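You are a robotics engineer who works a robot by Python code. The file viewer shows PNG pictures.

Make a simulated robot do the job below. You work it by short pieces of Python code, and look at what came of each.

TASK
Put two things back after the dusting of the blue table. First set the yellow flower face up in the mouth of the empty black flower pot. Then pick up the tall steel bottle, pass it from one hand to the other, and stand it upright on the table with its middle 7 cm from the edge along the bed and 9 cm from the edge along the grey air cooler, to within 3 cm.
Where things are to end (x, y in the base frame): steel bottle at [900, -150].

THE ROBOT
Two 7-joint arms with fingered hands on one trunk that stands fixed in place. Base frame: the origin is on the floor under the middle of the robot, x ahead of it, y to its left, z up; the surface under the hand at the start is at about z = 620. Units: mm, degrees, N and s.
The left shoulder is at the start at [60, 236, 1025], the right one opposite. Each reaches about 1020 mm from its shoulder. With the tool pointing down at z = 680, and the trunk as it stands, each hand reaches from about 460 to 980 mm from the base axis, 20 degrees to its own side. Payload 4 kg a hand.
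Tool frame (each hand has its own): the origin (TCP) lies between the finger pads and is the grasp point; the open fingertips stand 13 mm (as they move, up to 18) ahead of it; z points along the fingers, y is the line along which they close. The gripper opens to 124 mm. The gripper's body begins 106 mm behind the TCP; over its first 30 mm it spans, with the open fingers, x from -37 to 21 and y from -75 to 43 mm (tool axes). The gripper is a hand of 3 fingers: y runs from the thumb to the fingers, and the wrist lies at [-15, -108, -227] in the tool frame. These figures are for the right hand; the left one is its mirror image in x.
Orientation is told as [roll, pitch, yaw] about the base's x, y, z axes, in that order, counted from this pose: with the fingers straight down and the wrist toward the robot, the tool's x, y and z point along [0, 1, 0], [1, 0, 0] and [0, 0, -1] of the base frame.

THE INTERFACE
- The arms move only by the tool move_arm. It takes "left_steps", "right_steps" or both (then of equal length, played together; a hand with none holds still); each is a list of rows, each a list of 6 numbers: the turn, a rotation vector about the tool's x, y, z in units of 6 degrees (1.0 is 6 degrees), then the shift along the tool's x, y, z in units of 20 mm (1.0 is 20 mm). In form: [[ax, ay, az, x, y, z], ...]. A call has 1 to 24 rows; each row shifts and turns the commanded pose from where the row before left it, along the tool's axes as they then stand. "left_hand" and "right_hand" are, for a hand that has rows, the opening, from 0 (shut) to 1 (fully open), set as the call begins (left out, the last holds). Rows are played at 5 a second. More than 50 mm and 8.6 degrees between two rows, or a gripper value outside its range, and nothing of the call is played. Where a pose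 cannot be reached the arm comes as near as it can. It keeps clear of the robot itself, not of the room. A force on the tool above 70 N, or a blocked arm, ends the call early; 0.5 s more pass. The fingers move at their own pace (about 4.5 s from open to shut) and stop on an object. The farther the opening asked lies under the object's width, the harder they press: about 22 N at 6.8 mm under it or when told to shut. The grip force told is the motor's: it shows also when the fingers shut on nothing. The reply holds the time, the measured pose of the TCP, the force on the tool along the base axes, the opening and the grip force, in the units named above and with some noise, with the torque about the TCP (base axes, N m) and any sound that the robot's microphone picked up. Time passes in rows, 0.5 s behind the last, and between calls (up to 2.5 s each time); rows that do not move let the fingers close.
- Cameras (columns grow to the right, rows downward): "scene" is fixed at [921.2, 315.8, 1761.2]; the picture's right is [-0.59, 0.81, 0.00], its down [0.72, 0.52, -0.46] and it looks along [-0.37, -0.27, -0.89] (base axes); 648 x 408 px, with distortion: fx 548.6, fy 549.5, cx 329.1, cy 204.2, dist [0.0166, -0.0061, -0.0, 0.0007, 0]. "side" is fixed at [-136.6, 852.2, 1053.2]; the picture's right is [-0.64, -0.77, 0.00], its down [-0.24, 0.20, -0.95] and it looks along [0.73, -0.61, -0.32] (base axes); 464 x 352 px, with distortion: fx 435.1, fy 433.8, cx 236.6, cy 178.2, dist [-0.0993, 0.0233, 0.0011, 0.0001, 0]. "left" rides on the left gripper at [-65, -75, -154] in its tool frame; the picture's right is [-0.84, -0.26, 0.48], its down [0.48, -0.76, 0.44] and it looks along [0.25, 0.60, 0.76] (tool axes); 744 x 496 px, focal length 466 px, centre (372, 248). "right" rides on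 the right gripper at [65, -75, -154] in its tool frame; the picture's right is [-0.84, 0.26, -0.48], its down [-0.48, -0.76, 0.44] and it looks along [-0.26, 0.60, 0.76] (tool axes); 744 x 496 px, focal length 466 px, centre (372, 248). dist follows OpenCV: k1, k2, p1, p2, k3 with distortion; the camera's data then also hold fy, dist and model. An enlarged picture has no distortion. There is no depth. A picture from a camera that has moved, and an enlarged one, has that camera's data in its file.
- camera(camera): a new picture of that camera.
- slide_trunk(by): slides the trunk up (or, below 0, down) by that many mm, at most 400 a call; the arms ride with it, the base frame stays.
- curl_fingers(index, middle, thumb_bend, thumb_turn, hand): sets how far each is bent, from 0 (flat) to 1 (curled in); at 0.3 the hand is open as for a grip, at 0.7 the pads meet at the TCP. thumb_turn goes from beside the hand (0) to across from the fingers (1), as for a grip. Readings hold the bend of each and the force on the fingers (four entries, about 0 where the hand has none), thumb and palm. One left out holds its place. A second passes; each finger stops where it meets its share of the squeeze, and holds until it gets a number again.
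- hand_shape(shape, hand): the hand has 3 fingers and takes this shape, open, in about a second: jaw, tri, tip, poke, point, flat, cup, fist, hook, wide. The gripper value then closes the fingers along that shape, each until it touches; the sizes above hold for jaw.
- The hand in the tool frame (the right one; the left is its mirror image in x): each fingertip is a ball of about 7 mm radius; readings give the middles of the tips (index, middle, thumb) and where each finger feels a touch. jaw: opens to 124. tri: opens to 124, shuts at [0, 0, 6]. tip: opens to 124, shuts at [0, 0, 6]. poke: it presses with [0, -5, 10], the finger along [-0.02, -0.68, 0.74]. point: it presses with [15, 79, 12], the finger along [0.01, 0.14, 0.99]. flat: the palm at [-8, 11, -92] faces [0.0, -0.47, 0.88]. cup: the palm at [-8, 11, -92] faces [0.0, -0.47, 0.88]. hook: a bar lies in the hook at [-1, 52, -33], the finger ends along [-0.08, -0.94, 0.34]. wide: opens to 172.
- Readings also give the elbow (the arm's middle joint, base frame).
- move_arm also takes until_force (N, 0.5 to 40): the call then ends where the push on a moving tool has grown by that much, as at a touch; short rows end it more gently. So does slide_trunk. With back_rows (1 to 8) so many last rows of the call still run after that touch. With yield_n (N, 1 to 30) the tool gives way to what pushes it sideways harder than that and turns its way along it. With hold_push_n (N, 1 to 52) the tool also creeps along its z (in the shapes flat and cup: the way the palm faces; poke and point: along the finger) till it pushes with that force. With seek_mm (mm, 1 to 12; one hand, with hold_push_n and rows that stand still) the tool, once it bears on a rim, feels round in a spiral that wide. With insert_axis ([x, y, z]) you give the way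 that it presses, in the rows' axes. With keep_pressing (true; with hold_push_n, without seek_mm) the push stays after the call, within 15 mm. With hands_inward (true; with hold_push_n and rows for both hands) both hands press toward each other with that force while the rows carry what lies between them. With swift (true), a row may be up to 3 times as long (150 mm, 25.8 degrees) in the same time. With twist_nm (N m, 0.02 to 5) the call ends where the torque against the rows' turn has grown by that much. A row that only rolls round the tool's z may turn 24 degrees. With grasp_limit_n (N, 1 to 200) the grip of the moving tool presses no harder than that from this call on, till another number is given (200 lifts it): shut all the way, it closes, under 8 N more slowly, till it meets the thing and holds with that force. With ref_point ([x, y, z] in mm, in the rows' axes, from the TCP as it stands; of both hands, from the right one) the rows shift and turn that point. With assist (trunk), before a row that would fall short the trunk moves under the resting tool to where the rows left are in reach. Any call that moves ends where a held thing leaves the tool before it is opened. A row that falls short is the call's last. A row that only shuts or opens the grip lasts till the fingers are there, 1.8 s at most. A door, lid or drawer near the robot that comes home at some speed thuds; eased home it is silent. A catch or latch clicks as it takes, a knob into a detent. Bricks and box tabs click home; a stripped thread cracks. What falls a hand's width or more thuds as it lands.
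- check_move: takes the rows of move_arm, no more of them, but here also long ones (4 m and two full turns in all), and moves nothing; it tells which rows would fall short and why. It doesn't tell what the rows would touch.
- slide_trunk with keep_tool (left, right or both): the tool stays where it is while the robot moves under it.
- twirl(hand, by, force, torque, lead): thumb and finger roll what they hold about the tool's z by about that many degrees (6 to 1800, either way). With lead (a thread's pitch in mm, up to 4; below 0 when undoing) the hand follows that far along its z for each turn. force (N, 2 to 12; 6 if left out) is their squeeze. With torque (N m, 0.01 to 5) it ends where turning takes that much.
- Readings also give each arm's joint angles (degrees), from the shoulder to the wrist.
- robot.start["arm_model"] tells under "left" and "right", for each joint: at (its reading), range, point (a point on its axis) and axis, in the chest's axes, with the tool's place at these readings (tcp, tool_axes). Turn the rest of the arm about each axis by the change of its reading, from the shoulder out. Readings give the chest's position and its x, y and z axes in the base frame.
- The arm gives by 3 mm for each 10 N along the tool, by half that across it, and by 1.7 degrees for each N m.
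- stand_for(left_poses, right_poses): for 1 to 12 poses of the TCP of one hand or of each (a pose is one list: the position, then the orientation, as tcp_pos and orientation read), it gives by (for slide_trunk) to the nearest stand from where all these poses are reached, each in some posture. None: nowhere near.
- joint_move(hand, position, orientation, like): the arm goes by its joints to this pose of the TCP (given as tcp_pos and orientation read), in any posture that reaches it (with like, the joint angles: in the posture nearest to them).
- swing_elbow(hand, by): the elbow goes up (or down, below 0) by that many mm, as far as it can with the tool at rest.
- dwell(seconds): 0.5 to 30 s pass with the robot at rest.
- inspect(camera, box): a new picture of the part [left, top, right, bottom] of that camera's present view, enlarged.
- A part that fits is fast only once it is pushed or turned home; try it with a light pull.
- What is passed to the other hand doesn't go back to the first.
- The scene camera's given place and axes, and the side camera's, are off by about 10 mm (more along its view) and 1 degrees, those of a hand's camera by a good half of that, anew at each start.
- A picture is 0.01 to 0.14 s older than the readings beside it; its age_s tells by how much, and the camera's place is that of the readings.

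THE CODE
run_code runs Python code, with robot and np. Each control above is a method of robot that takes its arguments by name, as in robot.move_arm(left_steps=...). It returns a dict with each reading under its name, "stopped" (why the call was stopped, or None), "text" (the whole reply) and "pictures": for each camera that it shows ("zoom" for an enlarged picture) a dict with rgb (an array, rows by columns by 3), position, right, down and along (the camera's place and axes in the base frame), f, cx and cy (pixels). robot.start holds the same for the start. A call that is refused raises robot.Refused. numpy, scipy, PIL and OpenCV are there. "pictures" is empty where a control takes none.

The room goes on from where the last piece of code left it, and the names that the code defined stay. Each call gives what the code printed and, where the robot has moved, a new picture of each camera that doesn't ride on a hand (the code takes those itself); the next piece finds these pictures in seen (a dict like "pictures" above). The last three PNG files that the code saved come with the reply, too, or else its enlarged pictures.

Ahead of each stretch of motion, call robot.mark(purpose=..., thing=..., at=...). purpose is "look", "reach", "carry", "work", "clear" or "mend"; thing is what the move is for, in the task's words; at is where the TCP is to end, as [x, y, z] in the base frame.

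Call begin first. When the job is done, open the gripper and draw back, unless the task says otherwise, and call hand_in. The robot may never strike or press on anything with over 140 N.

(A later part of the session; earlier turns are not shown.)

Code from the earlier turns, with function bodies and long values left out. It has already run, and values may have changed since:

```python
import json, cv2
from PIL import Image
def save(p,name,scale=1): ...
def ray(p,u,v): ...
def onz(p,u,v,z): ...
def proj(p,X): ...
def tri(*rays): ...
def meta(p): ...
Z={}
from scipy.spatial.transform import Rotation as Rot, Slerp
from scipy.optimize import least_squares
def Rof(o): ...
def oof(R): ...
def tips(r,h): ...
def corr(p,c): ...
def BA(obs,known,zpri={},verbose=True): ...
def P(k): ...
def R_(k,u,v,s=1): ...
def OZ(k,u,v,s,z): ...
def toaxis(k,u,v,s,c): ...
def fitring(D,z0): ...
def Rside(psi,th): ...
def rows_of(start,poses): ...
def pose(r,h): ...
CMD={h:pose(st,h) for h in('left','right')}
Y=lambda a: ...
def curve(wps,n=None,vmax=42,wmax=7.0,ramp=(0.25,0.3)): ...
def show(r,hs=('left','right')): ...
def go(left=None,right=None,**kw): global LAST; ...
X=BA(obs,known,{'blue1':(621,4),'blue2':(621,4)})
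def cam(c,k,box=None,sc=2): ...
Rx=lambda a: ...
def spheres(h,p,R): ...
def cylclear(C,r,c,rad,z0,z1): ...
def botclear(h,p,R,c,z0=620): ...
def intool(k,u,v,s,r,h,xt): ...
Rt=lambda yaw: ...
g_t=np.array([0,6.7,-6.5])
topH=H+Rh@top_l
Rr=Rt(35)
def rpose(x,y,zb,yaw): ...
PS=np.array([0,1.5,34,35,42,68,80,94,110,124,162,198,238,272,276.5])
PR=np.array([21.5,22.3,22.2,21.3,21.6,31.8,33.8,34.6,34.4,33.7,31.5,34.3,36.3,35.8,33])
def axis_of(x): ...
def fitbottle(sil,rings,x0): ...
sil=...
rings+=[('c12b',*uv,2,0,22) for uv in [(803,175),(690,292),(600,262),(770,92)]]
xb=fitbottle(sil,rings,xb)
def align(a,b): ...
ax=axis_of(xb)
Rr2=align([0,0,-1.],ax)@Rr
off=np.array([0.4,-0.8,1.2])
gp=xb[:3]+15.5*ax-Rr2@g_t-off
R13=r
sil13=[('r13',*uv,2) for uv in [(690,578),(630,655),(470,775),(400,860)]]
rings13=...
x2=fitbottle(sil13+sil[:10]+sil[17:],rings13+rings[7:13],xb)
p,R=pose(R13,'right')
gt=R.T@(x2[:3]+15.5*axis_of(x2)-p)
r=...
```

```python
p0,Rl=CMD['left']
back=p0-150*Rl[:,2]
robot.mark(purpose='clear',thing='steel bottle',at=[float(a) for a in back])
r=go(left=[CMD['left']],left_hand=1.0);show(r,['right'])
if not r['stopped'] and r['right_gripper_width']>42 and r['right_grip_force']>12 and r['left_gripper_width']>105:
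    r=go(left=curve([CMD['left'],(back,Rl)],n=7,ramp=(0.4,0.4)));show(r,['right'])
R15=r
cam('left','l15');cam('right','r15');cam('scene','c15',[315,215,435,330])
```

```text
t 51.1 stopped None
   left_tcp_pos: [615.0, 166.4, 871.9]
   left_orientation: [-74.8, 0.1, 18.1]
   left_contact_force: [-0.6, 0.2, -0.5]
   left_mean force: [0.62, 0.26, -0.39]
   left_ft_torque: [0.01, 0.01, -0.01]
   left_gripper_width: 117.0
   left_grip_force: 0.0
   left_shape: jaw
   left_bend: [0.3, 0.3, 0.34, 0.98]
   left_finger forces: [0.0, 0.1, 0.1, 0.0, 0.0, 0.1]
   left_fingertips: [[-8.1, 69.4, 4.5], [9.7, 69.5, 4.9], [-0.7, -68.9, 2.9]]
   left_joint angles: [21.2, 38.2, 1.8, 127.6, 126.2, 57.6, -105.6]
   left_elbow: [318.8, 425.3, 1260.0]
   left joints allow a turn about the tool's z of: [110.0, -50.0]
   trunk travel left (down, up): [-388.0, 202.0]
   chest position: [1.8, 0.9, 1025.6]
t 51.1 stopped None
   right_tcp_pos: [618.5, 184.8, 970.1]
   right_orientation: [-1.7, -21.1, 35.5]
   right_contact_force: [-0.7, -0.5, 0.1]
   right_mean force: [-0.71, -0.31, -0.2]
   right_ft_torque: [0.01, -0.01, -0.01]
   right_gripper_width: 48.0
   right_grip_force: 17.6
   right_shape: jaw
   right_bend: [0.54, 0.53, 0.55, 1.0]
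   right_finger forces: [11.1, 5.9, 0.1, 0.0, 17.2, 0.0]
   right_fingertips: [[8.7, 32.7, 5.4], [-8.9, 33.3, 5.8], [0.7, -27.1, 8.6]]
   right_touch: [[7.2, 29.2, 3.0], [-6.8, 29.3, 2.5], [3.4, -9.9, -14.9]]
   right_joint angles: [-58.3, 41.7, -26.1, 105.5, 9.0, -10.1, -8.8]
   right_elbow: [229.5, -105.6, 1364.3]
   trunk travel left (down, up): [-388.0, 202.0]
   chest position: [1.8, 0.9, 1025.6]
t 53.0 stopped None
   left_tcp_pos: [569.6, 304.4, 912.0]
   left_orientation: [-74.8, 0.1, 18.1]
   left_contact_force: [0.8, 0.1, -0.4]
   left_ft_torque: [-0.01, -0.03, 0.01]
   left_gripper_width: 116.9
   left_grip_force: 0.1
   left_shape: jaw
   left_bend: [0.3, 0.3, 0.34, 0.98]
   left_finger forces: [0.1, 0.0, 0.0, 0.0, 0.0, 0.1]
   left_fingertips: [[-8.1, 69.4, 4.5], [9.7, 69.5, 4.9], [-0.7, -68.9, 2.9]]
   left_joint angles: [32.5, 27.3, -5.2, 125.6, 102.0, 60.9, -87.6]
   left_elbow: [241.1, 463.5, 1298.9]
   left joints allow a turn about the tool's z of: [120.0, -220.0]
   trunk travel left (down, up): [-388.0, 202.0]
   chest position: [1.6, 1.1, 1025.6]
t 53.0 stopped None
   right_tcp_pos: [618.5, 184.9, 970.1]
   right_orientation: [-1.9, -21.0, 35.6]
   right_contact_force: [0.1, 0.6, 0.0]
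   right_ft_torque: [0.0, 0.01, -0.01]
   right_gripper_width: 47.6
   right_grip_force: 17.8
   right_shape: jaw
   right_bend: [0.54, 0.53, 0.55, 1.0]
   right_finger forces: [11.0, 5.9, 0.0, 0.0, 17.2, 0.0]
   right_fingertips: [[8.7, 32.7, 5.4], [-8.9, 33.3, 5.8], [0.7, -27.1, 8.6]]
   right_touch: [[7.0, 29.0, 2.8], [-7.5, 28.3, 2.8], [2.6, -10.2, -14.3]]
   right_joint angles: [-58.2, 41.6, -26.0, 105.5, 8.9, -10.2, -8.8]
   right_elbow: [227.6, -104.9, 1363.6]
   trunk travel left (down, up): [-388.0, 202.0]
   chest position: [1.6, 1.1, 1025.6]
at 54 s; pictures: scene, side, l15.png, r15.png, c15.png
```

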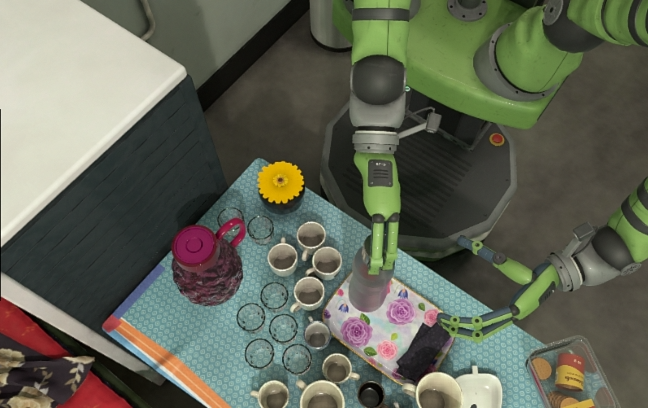

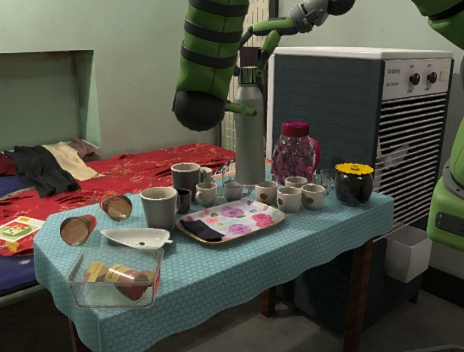

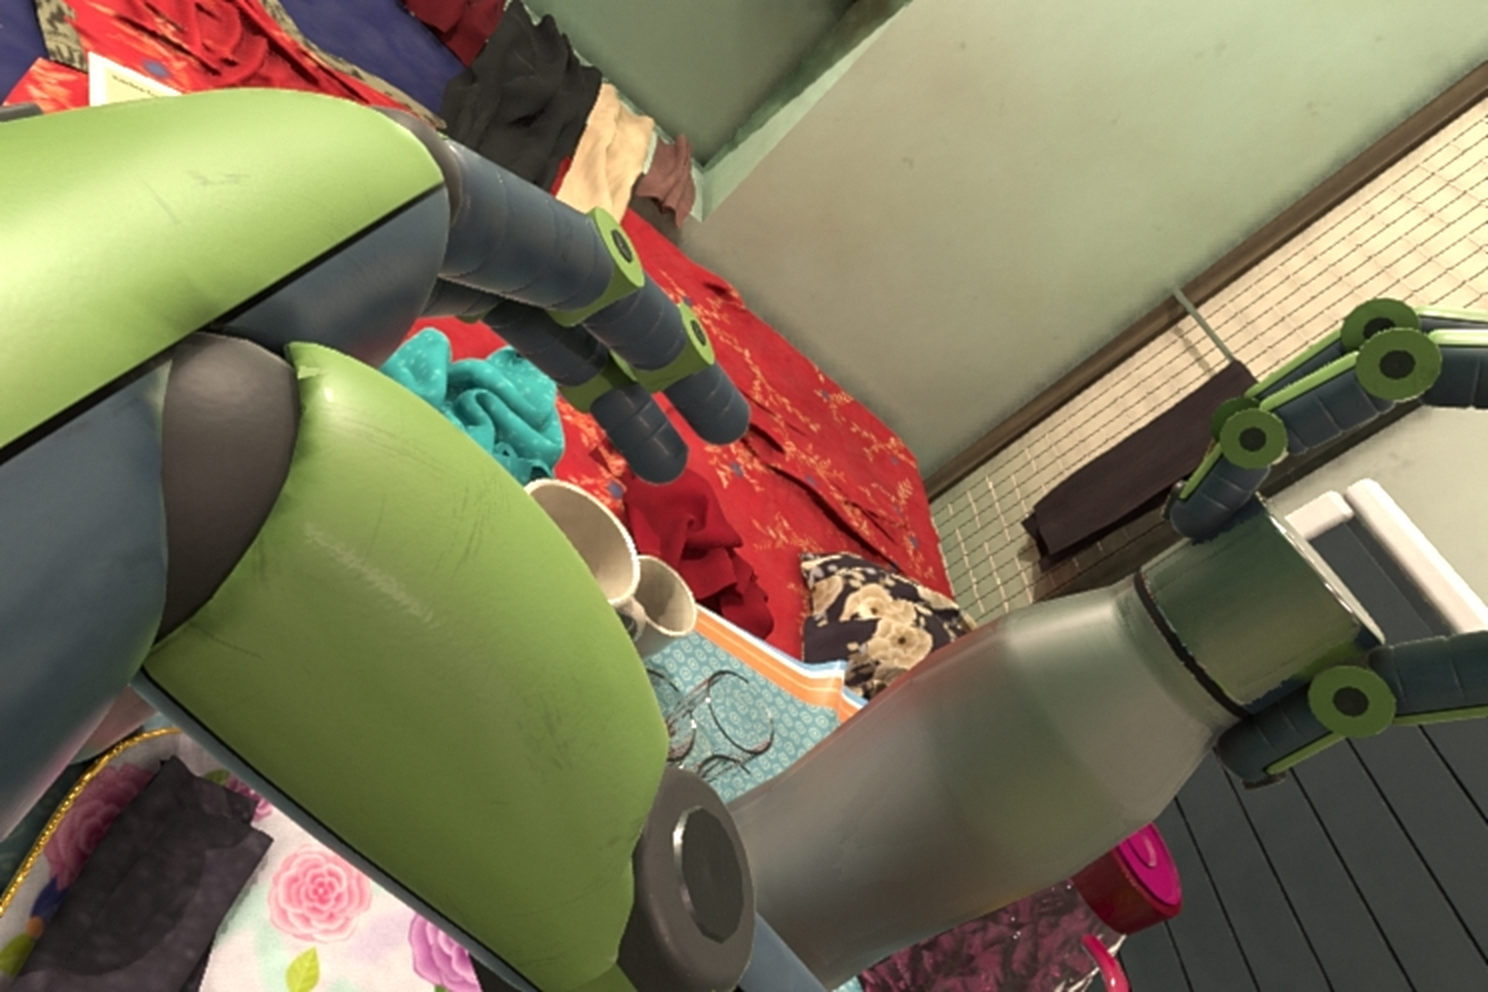

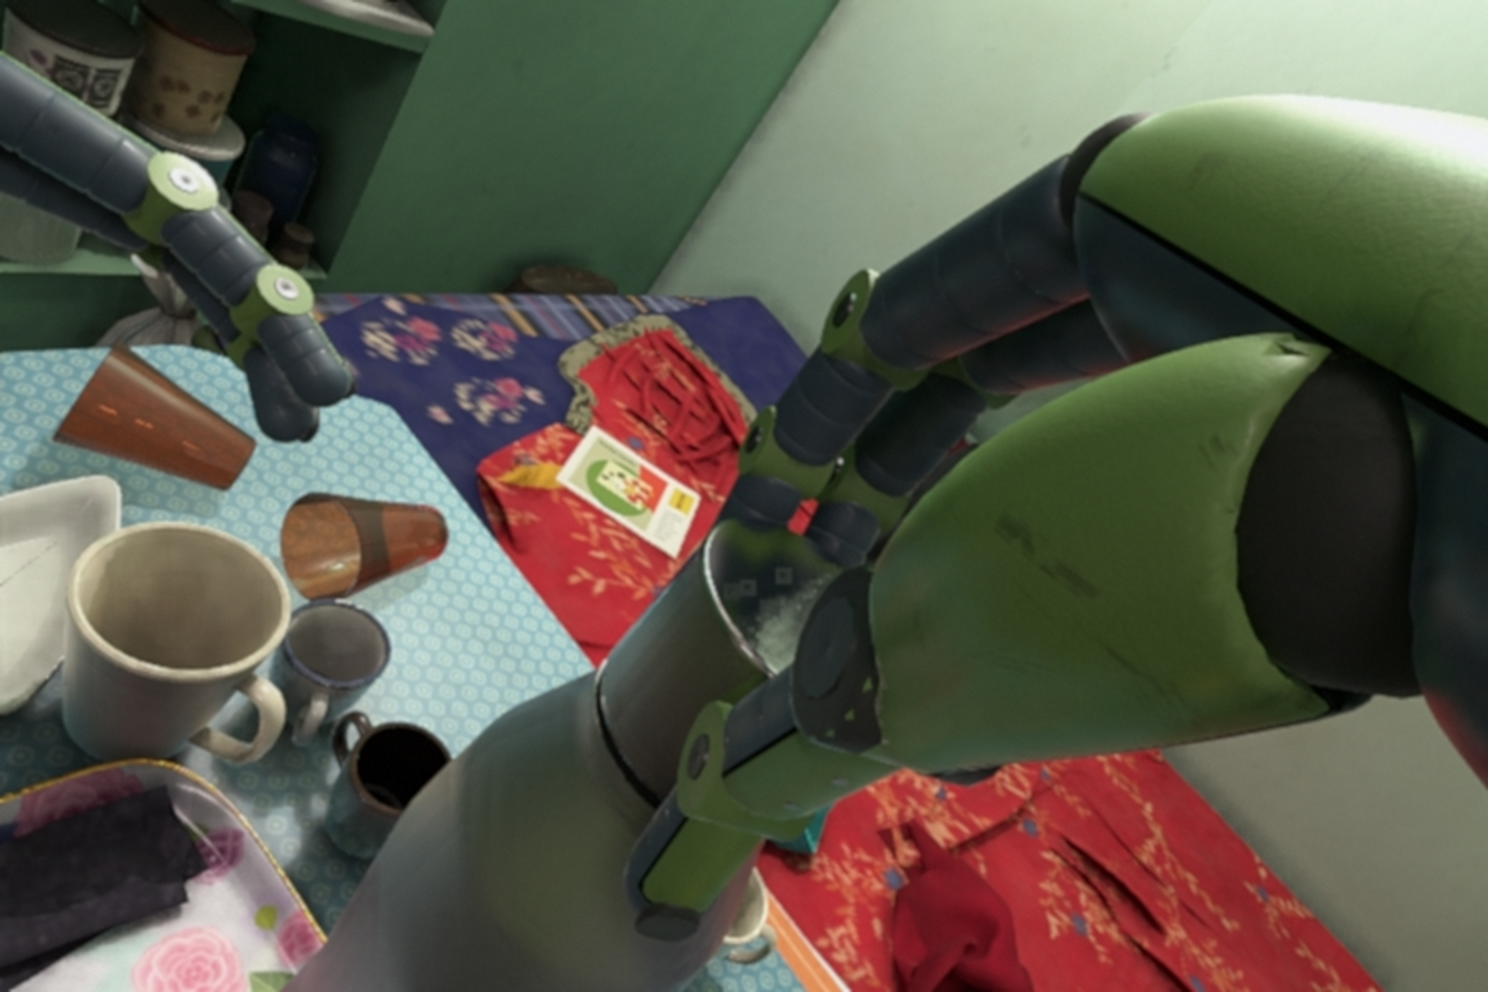

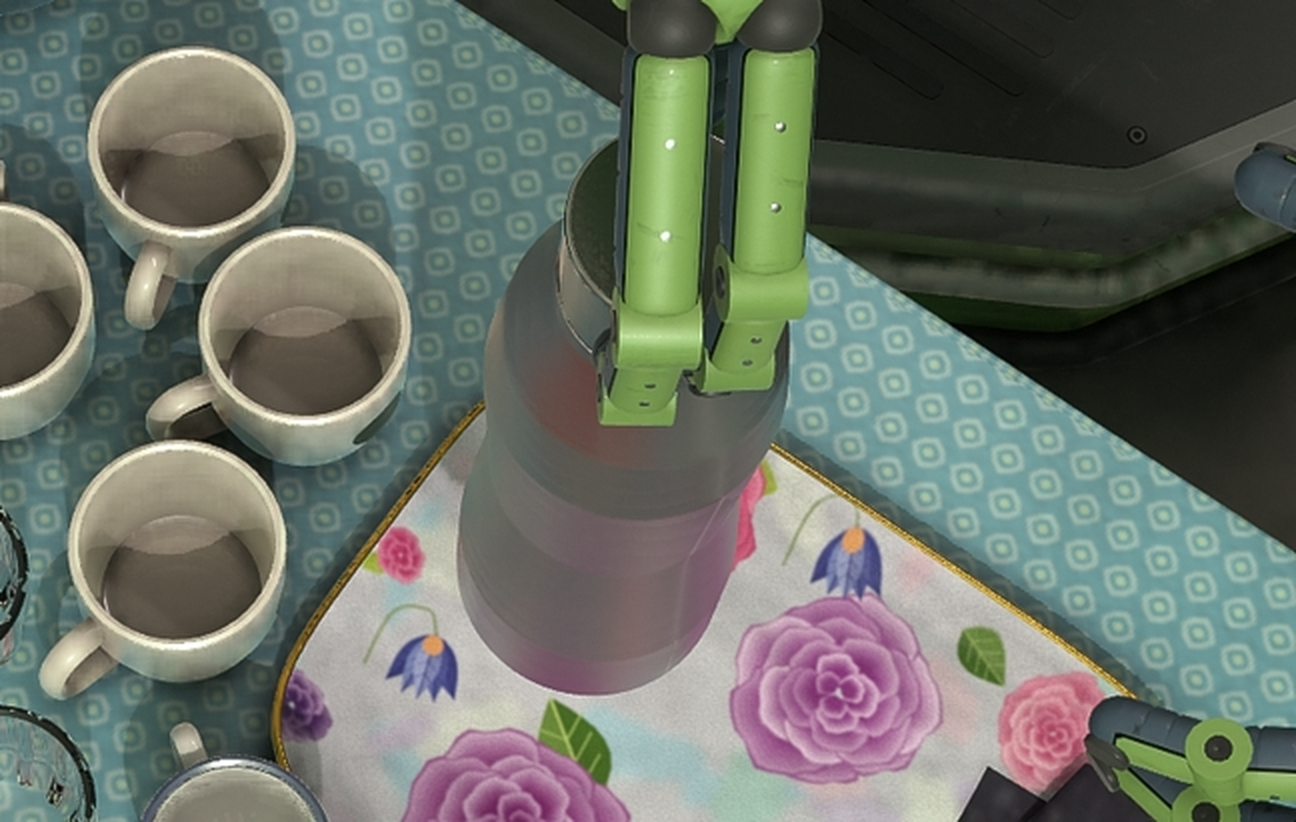

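```python
cam('side','s15',[190,45,320,195],3);cam('left','l15b');cam('scene','c15b',[90,200,330,400])
sil=[('l15',*uv,2) for uv in [(1160,560),(1060,600),(920,665),(780,775),(1185,778),(1050,881),(900,958)]]+[('r15',*uv,2) for uv in [(680,578),(625,641),(550,695),(440,777),(350,900),(290,985),(760,860)]]+[('c15',*uv,2) for uv in [(486,360),(457,565),(490,655),(590,694),(680,663),(722,590),(788,380),(520,265)]]
rings=[('r15',*uv,2,0,22) for uv in [(704,555),(735,520),(800,533),(730,628),(770,672)]]+[('r15',*uv,2,34,22.2) for uv in [(602,710),(635,775)]]+[('l15',*uv,2,0,22) for uv in [(1260,495),(1310,565),(1383,640)]]+[('l15',*uv,2,34,22.2) for uv in [(1165,625),(1205,680)]]+[('c15',*uv,2,0,22) for uv in [(565,225),(590,160),(600,300)]]
xb=fitbottle(sil,rings,np.array([622,187,993,0,0.]))
p,R=pose(R15,'right');top_r=R.T@(xb[:3]-p);ax_r=R.T@axis_of(xb);print(top_r,ax_r*100)
```

```text
top [626.4 187.9 992.2] bottom [616.8 181.4 715.9] lean 2.4 res [-0.6  0.5  0.6  0.3 -0.6 -1.   1.2 -1.1 -0.5 -0.6 -0.3  0.5 -0.5  1.  -0.4 -0.3  0.5 -0.9  0.1 -0.1  0.6 -0.9  0.1  0.4  0.2  0.5  0.5  0.1  0.   0.5  0.2
  0.1  0.4  0.2  0.6  0.7  0.1]
[ -2.7  15.5 -17.6] [  3.2 -39.7  91.7]
at 57 s; pictures: s15.png, l15b.png, c15b.png
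```

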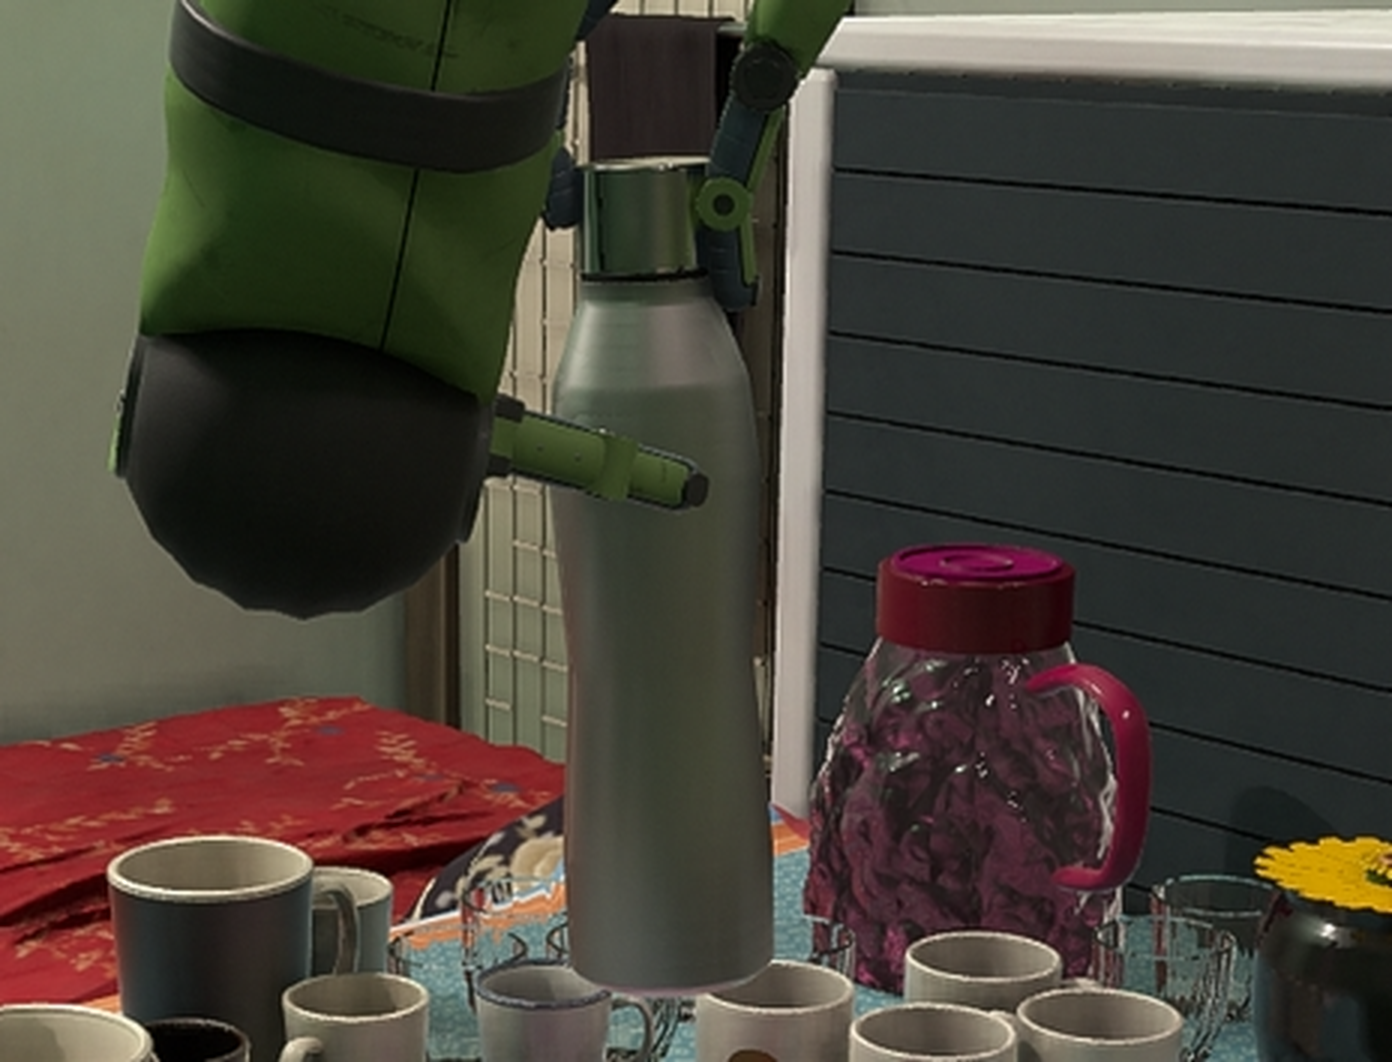

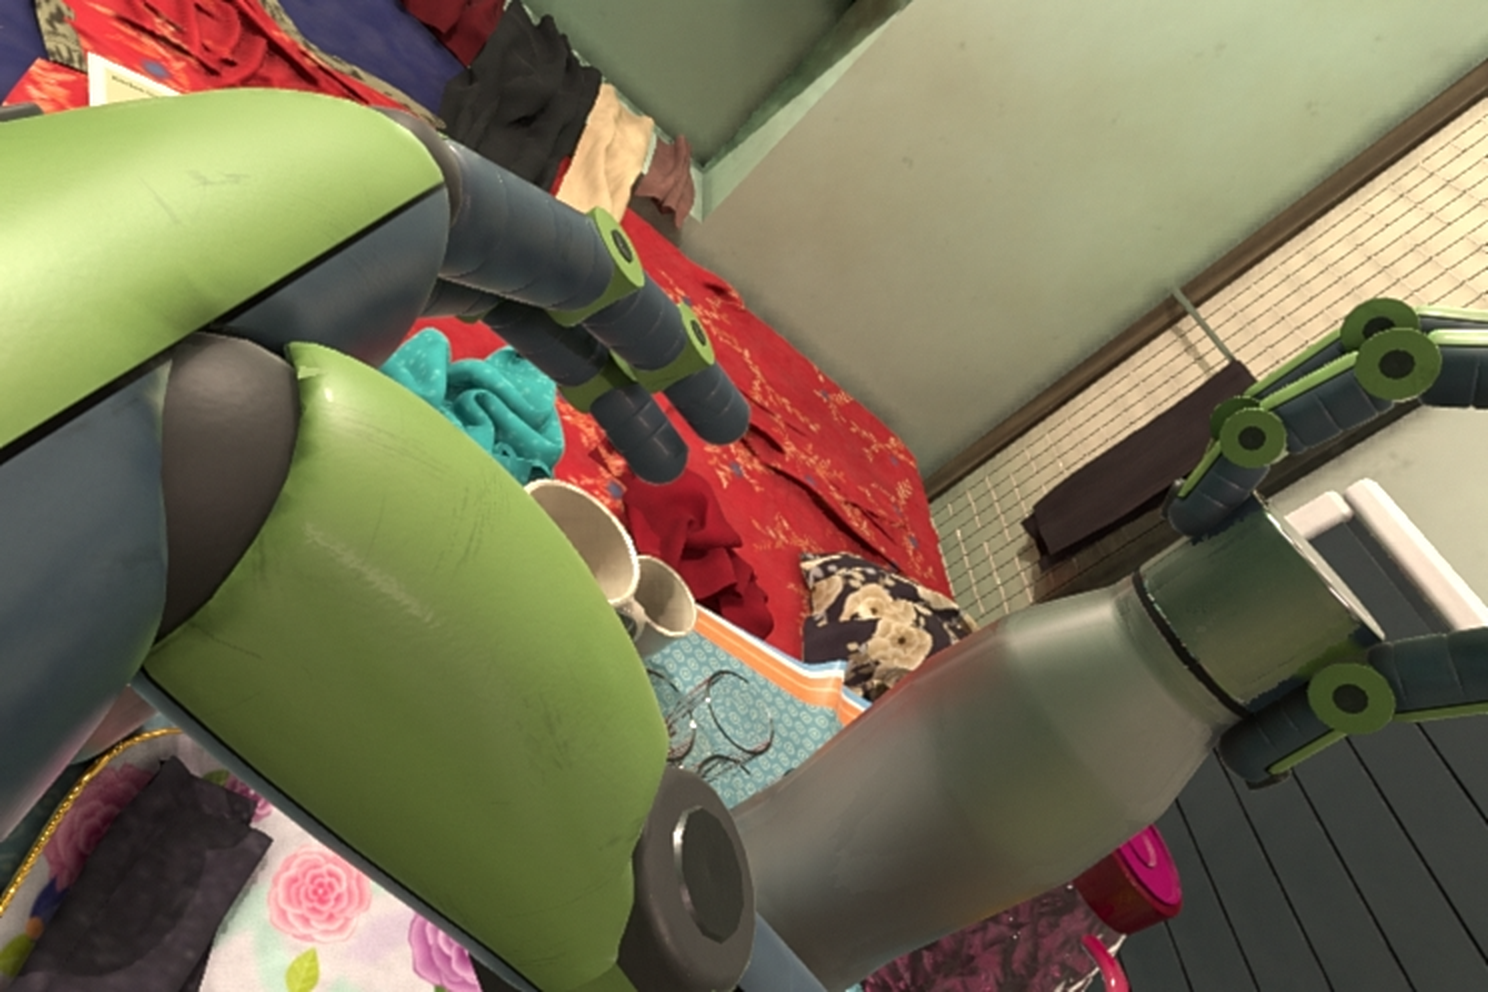

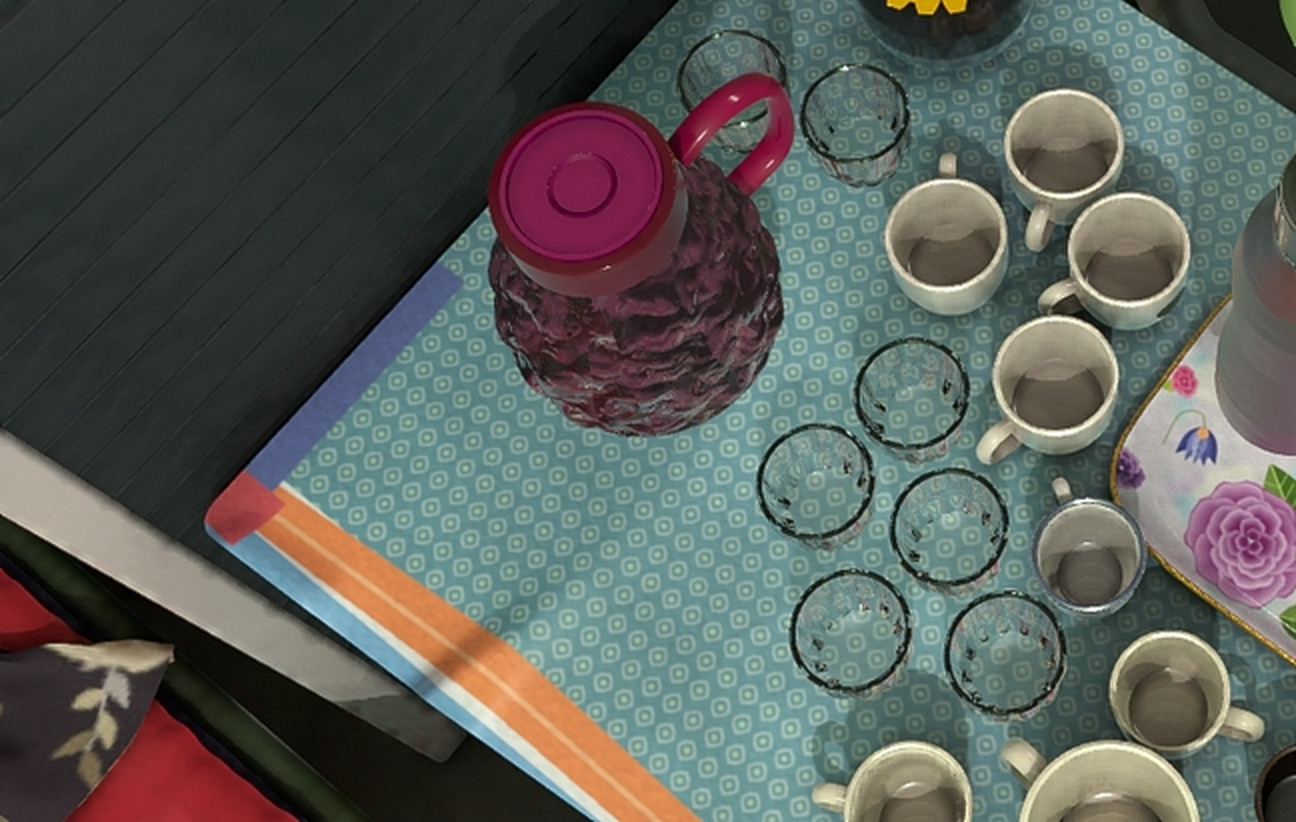

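```python
sil+=[('s15',*uv,3) for uv in [(582,220),(556,380),(748,380),(565,620),(755,640),(565,880),(774,880),(760,480)]]
xb=fitbottle(sil,rings,xb)
top_r=R.T@(xb[:3]-p);ax_r=R.T@axis_of(xb);print(top_r,ax_r*100)
cam('scene','cgz',[95,265,215,375]);cam('left','lgz',[310,280,470,420])
def rect(k,z,x0=780,x1=1000,y0=-260,y1=0,s=3):
    xs=np.arange(x1,x0,-1/s);ys=np.arange(y1,y0,-1/s);XX,YY=np.meshgrid(xs,ys,indexing='ij')
    uv=proj(P(k),np.stack([XX.ravel(),YY.ravel(),np.full(XX.size,z)],1)).astype(np.float32).reshape(*XX.shape,2)
    im=cv2.remap(np.asarray(Z[k]['rgb']).astype(np.uint8),uv[...,0],uv[...,1],cv2.INTER_CUBIC)
    cv2.circle(im,(int((y1+150)*s),int((x1-900)*s)),36*s,(255,0,0),1);return im
Image.fromarray(np.hstack([rect('cgz',621),rect('right0',621)])).save('rect.png')
```

```text
top [626.2 187.7 992.2] bottom [615.8 180.9 716. ] lean 2.6 res [-0.2  1.   1.1  1.1 -1.  -1.6  0.5 -1.  -0.4 -0.3 -0.1  0.5 -0.2  0.8 -0.4 -0.2  1.3  0.2  0.8  0.2  0.7 -1.2 -1.4 -0.7 -0.4 -1.   0.9 -1.7  1.4  0.8  0.1
  0.2  0.4  0.5  0.4  0.1  0.2  0.6  0.2  0.   0.4  0.2  0.6  0.9  0.3]
[ -2.7  15.3 -17.7] [  3.2 -40.   91.6]
at 60 s; pictures: cgz.png, lgz.png, rect.png
```

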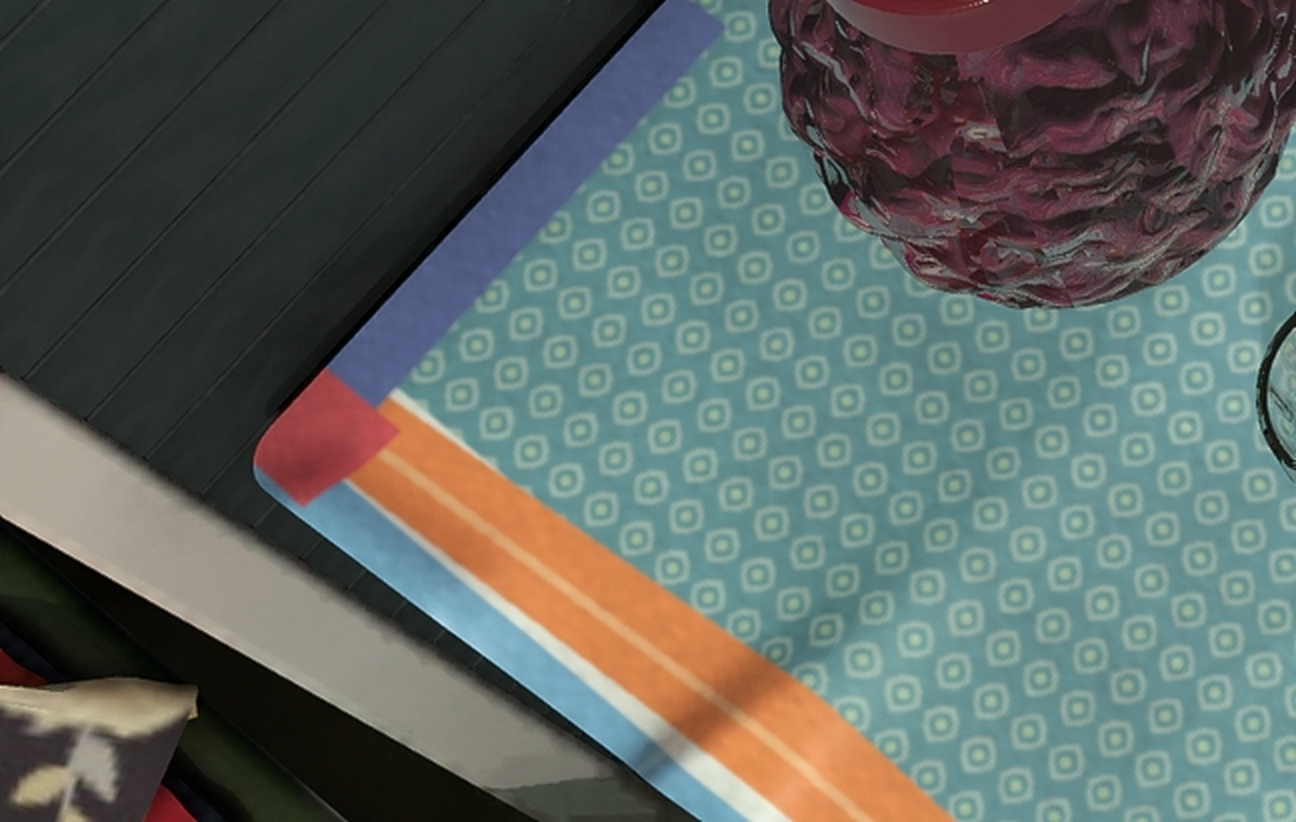

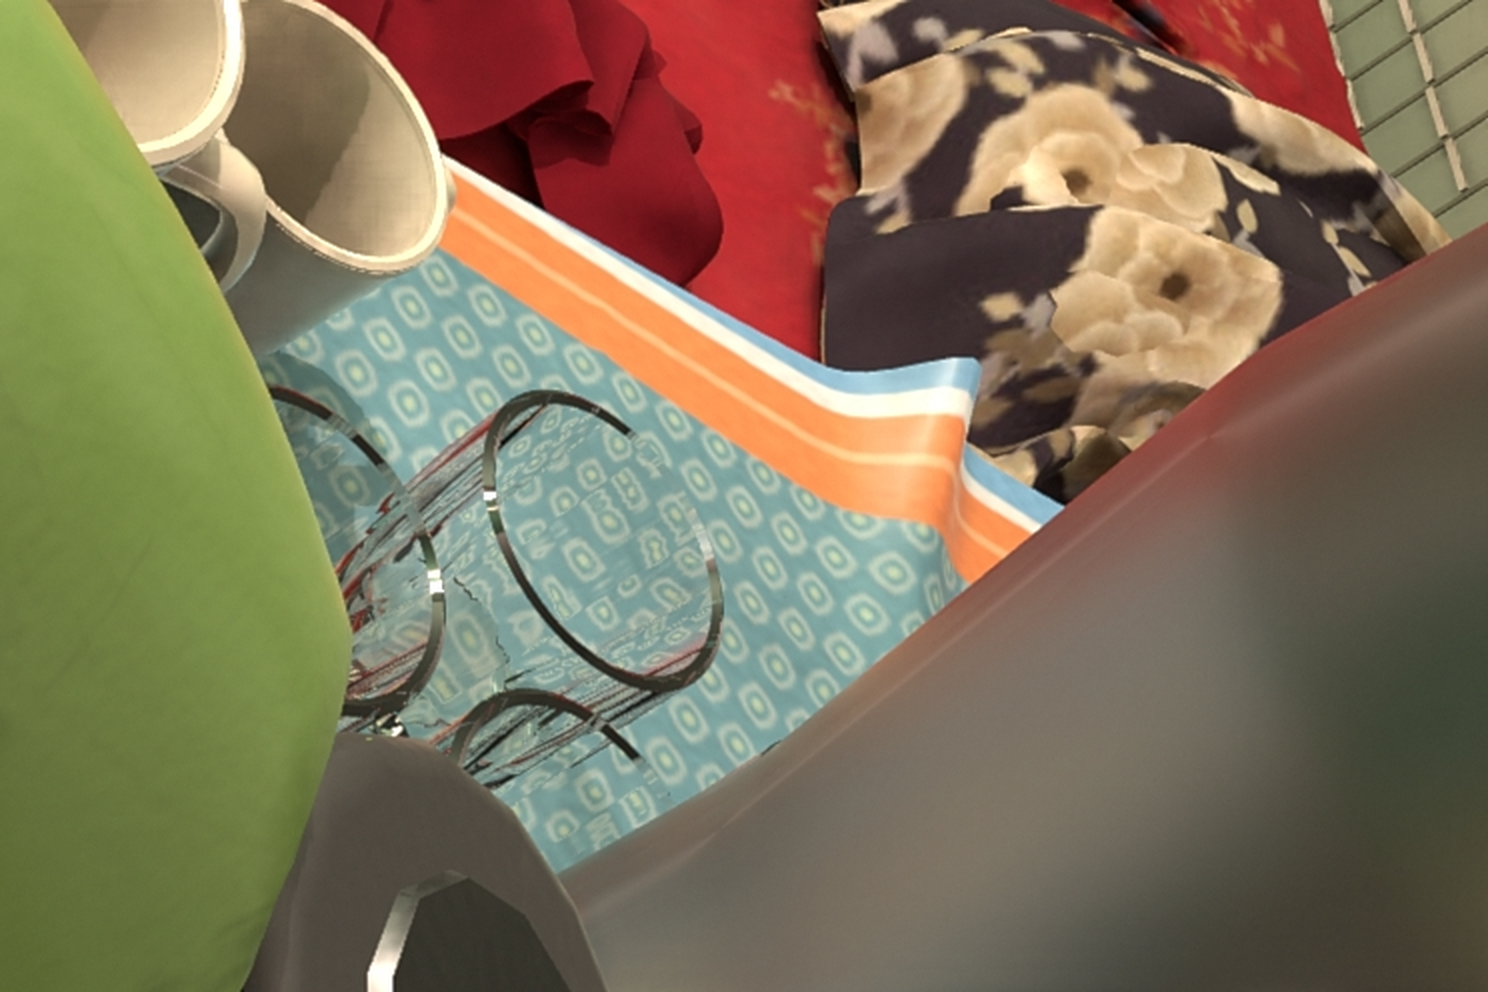

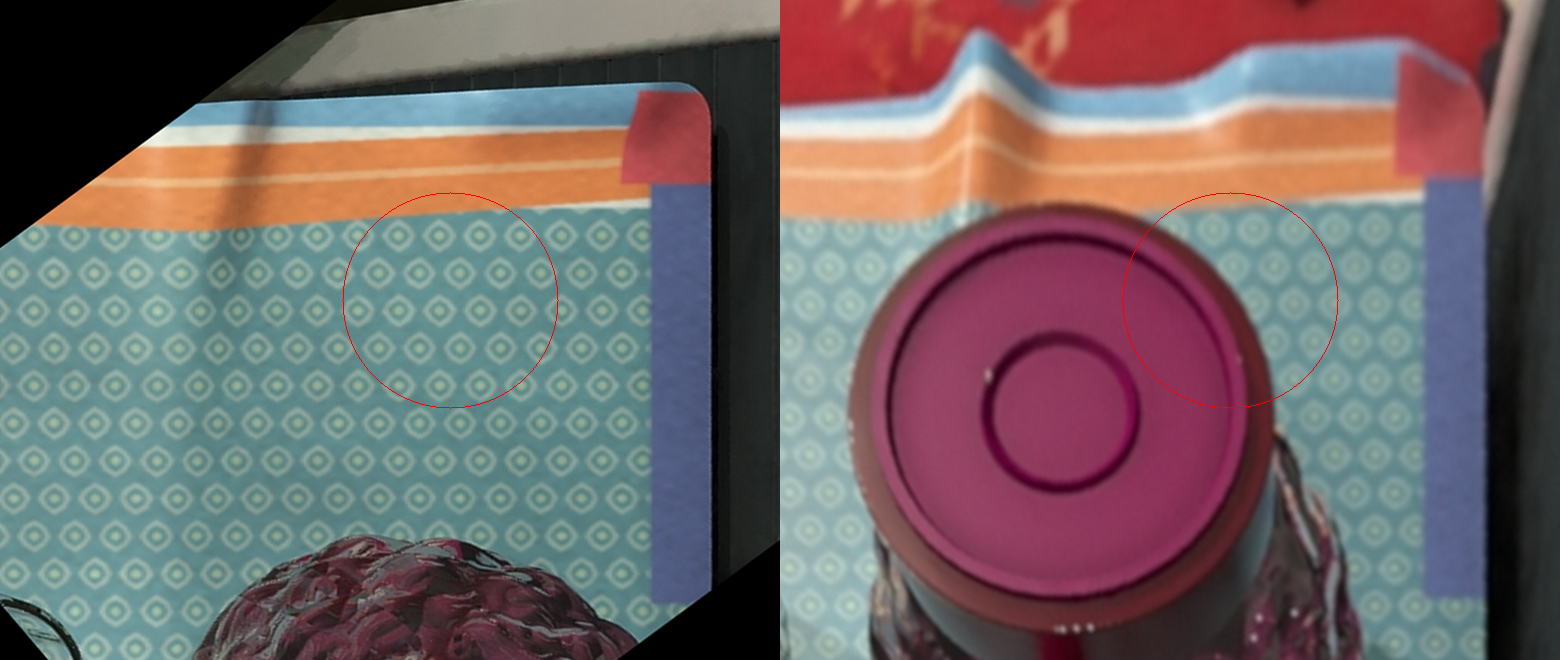

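```python
bot_r=top_r+276.5*ax_r
def bpose(x,y,zb,yaw):
    R=Rt(yaw);R=align(R@ax_r,[0,0,-1.])@R
    return (np.array([x,y,zb])-R@bot_r,R)
path=curve([CMD['right'],bpose(700,118,733,27),bpose(800,45,736,15),bpose(876,-32,728,4),bpose(898,-118,692,-4),bpose(898,-150,645,-6)],n=22,ramp=(0.3,0.35))
for q,Q in path:
    b=q+Q@bot_r;C,rr=spheres('right',q,Q);print(b,round(np.linalg.norm(b[:2]-X['jug'][:2])),round((C[:,1]-rr).min()),oof(Q))
c=robot.check_move(right_steps=rows_of(CMD['right'],path));print(c['text'])
if 'every row is in reach' in c['text']:
    robot.mark(purpose='carry',thing='steel bottle',at=[float(a) for a in bpose(898,-150,620,-6)[0]])
    r=go(right=path);R16=r
    cam('left','l16',[380,250,700,496]);cam('right','r16');cam('scene','c16',[60,230,230,375])
```

```text
[619.  177.5 716.2] 326 17 [ -1.9 -21.   35.6]
[625.2 173.  717.9] 320 13 [ -1.9 -21.3  35. ]
[635.5 165.6 720.8] 309 6 [ -2.  -21.8  34.1]
[650.1 155.2 724.6] 294 -3 [ -2.  -22.4  32.8]
[668.8 141.7 728.8] 275 -14 [ -2.  -23.   31.1]
[691.3 124.9 732.3] 252 -26 [ -2.  -23.5  28.8]
[716.9 105.2 733.9] 228 -37 [ -2.  -23.6  25.9]
[743.9  86.3 735. ] 206 -47 [ -2.  -23.6  22.8]
[770.9  67.6 735.7] 188 -55 [ -2.  -23.6  19.5]
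[797.   47.5 736. ] 172 -64 [ -2.  -23.6  16.2]
[822.4  26.5 735.3] 161 -74 [ -2.  -23.6  13. ]
[847.3   5.  733.3] 155 -85 [ -2.  -23.6   9.7]
[869.  -19.5 729.9] 152 -98 [ -2.  -23.6   6.3]
[882.6 -48.9 724.3] 146 -116 [ -2.  -23.6   3. ]
[891.5 -77.8 714.3] 143 -135 [ -2.  -23.6   0.2]
[ 896.6 -102.3  702.4] 143 -152 [ -2.  -23.6  -2. ]
[ 898.  -121.5  689. ] 144 -167 [ -2.  -23.6  -3.4]
[ 898.  -133.8  674.5] 144 -177 [ -2.  -23.6  -4.3]
[ 898.  -141.7  662. ] 145 -184 [ -2.  -23.6  -4.8]
[ 898.  -146.5  652.6] 146 -188 [ -2.  -23.6  -5. ]
[ 898.  -149.2  646.9] 147 -191 [ -2.  -23.6  -5.1]
[ 898. -150.  645.] 147 -191 [ -2.  -23.6  -5.2]
every row is in reach
right fingertips at the last pose, as now bent (base frame): [[923.0, -144.0, 909.0], [922.0, -161.0, 910.0], [870.0, -147.0, 882.0]]
t 67.0 stopped None
   right_tcp_pos: [890.4, -149.4, 900.6]
   right_orientation: [-2.3, -23.5, -4.8]
   right_contact_force: [0.9, -0.1, -1.6]
   right_ft_torque: [0.02, -0.02, 0.02]
   right_gripper_width: 46.1
   right_grip_force: 18.0
   right_shape: jaw
   right_bend: [0.53, 0.53, 0.56, 1.0]
   right_finger forces: [11.4, 6.9, 0.0, 0.1, 17.6, 0.1]
   right_fingertips: [[7.3, 32.9, 5.5], [-8.9, 33.3, 5.8], [0.9, -28.1, 8.4]]
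   right_touch: [[7.0, 29.5, 3.3], [-6.5, 30.8, 3.8], [2.5, -9.7, -14.4]]
   right_joint angles: [-35.8, 61.6, -47.2, 78.2, 20.2, -4.6, 2.0]
   right_elbow: [374.2, -116.9, 1245.9]
   right joints allow a turn about the tool's z of: [90.0, -100.0]
   trunk travel left (down, up): [-388.0, 202.0]
   chest position: [2.3, 0.7, 1025.6]
at 68 s; pictures: scene, side, l16.png, r16.png, c16.png
```

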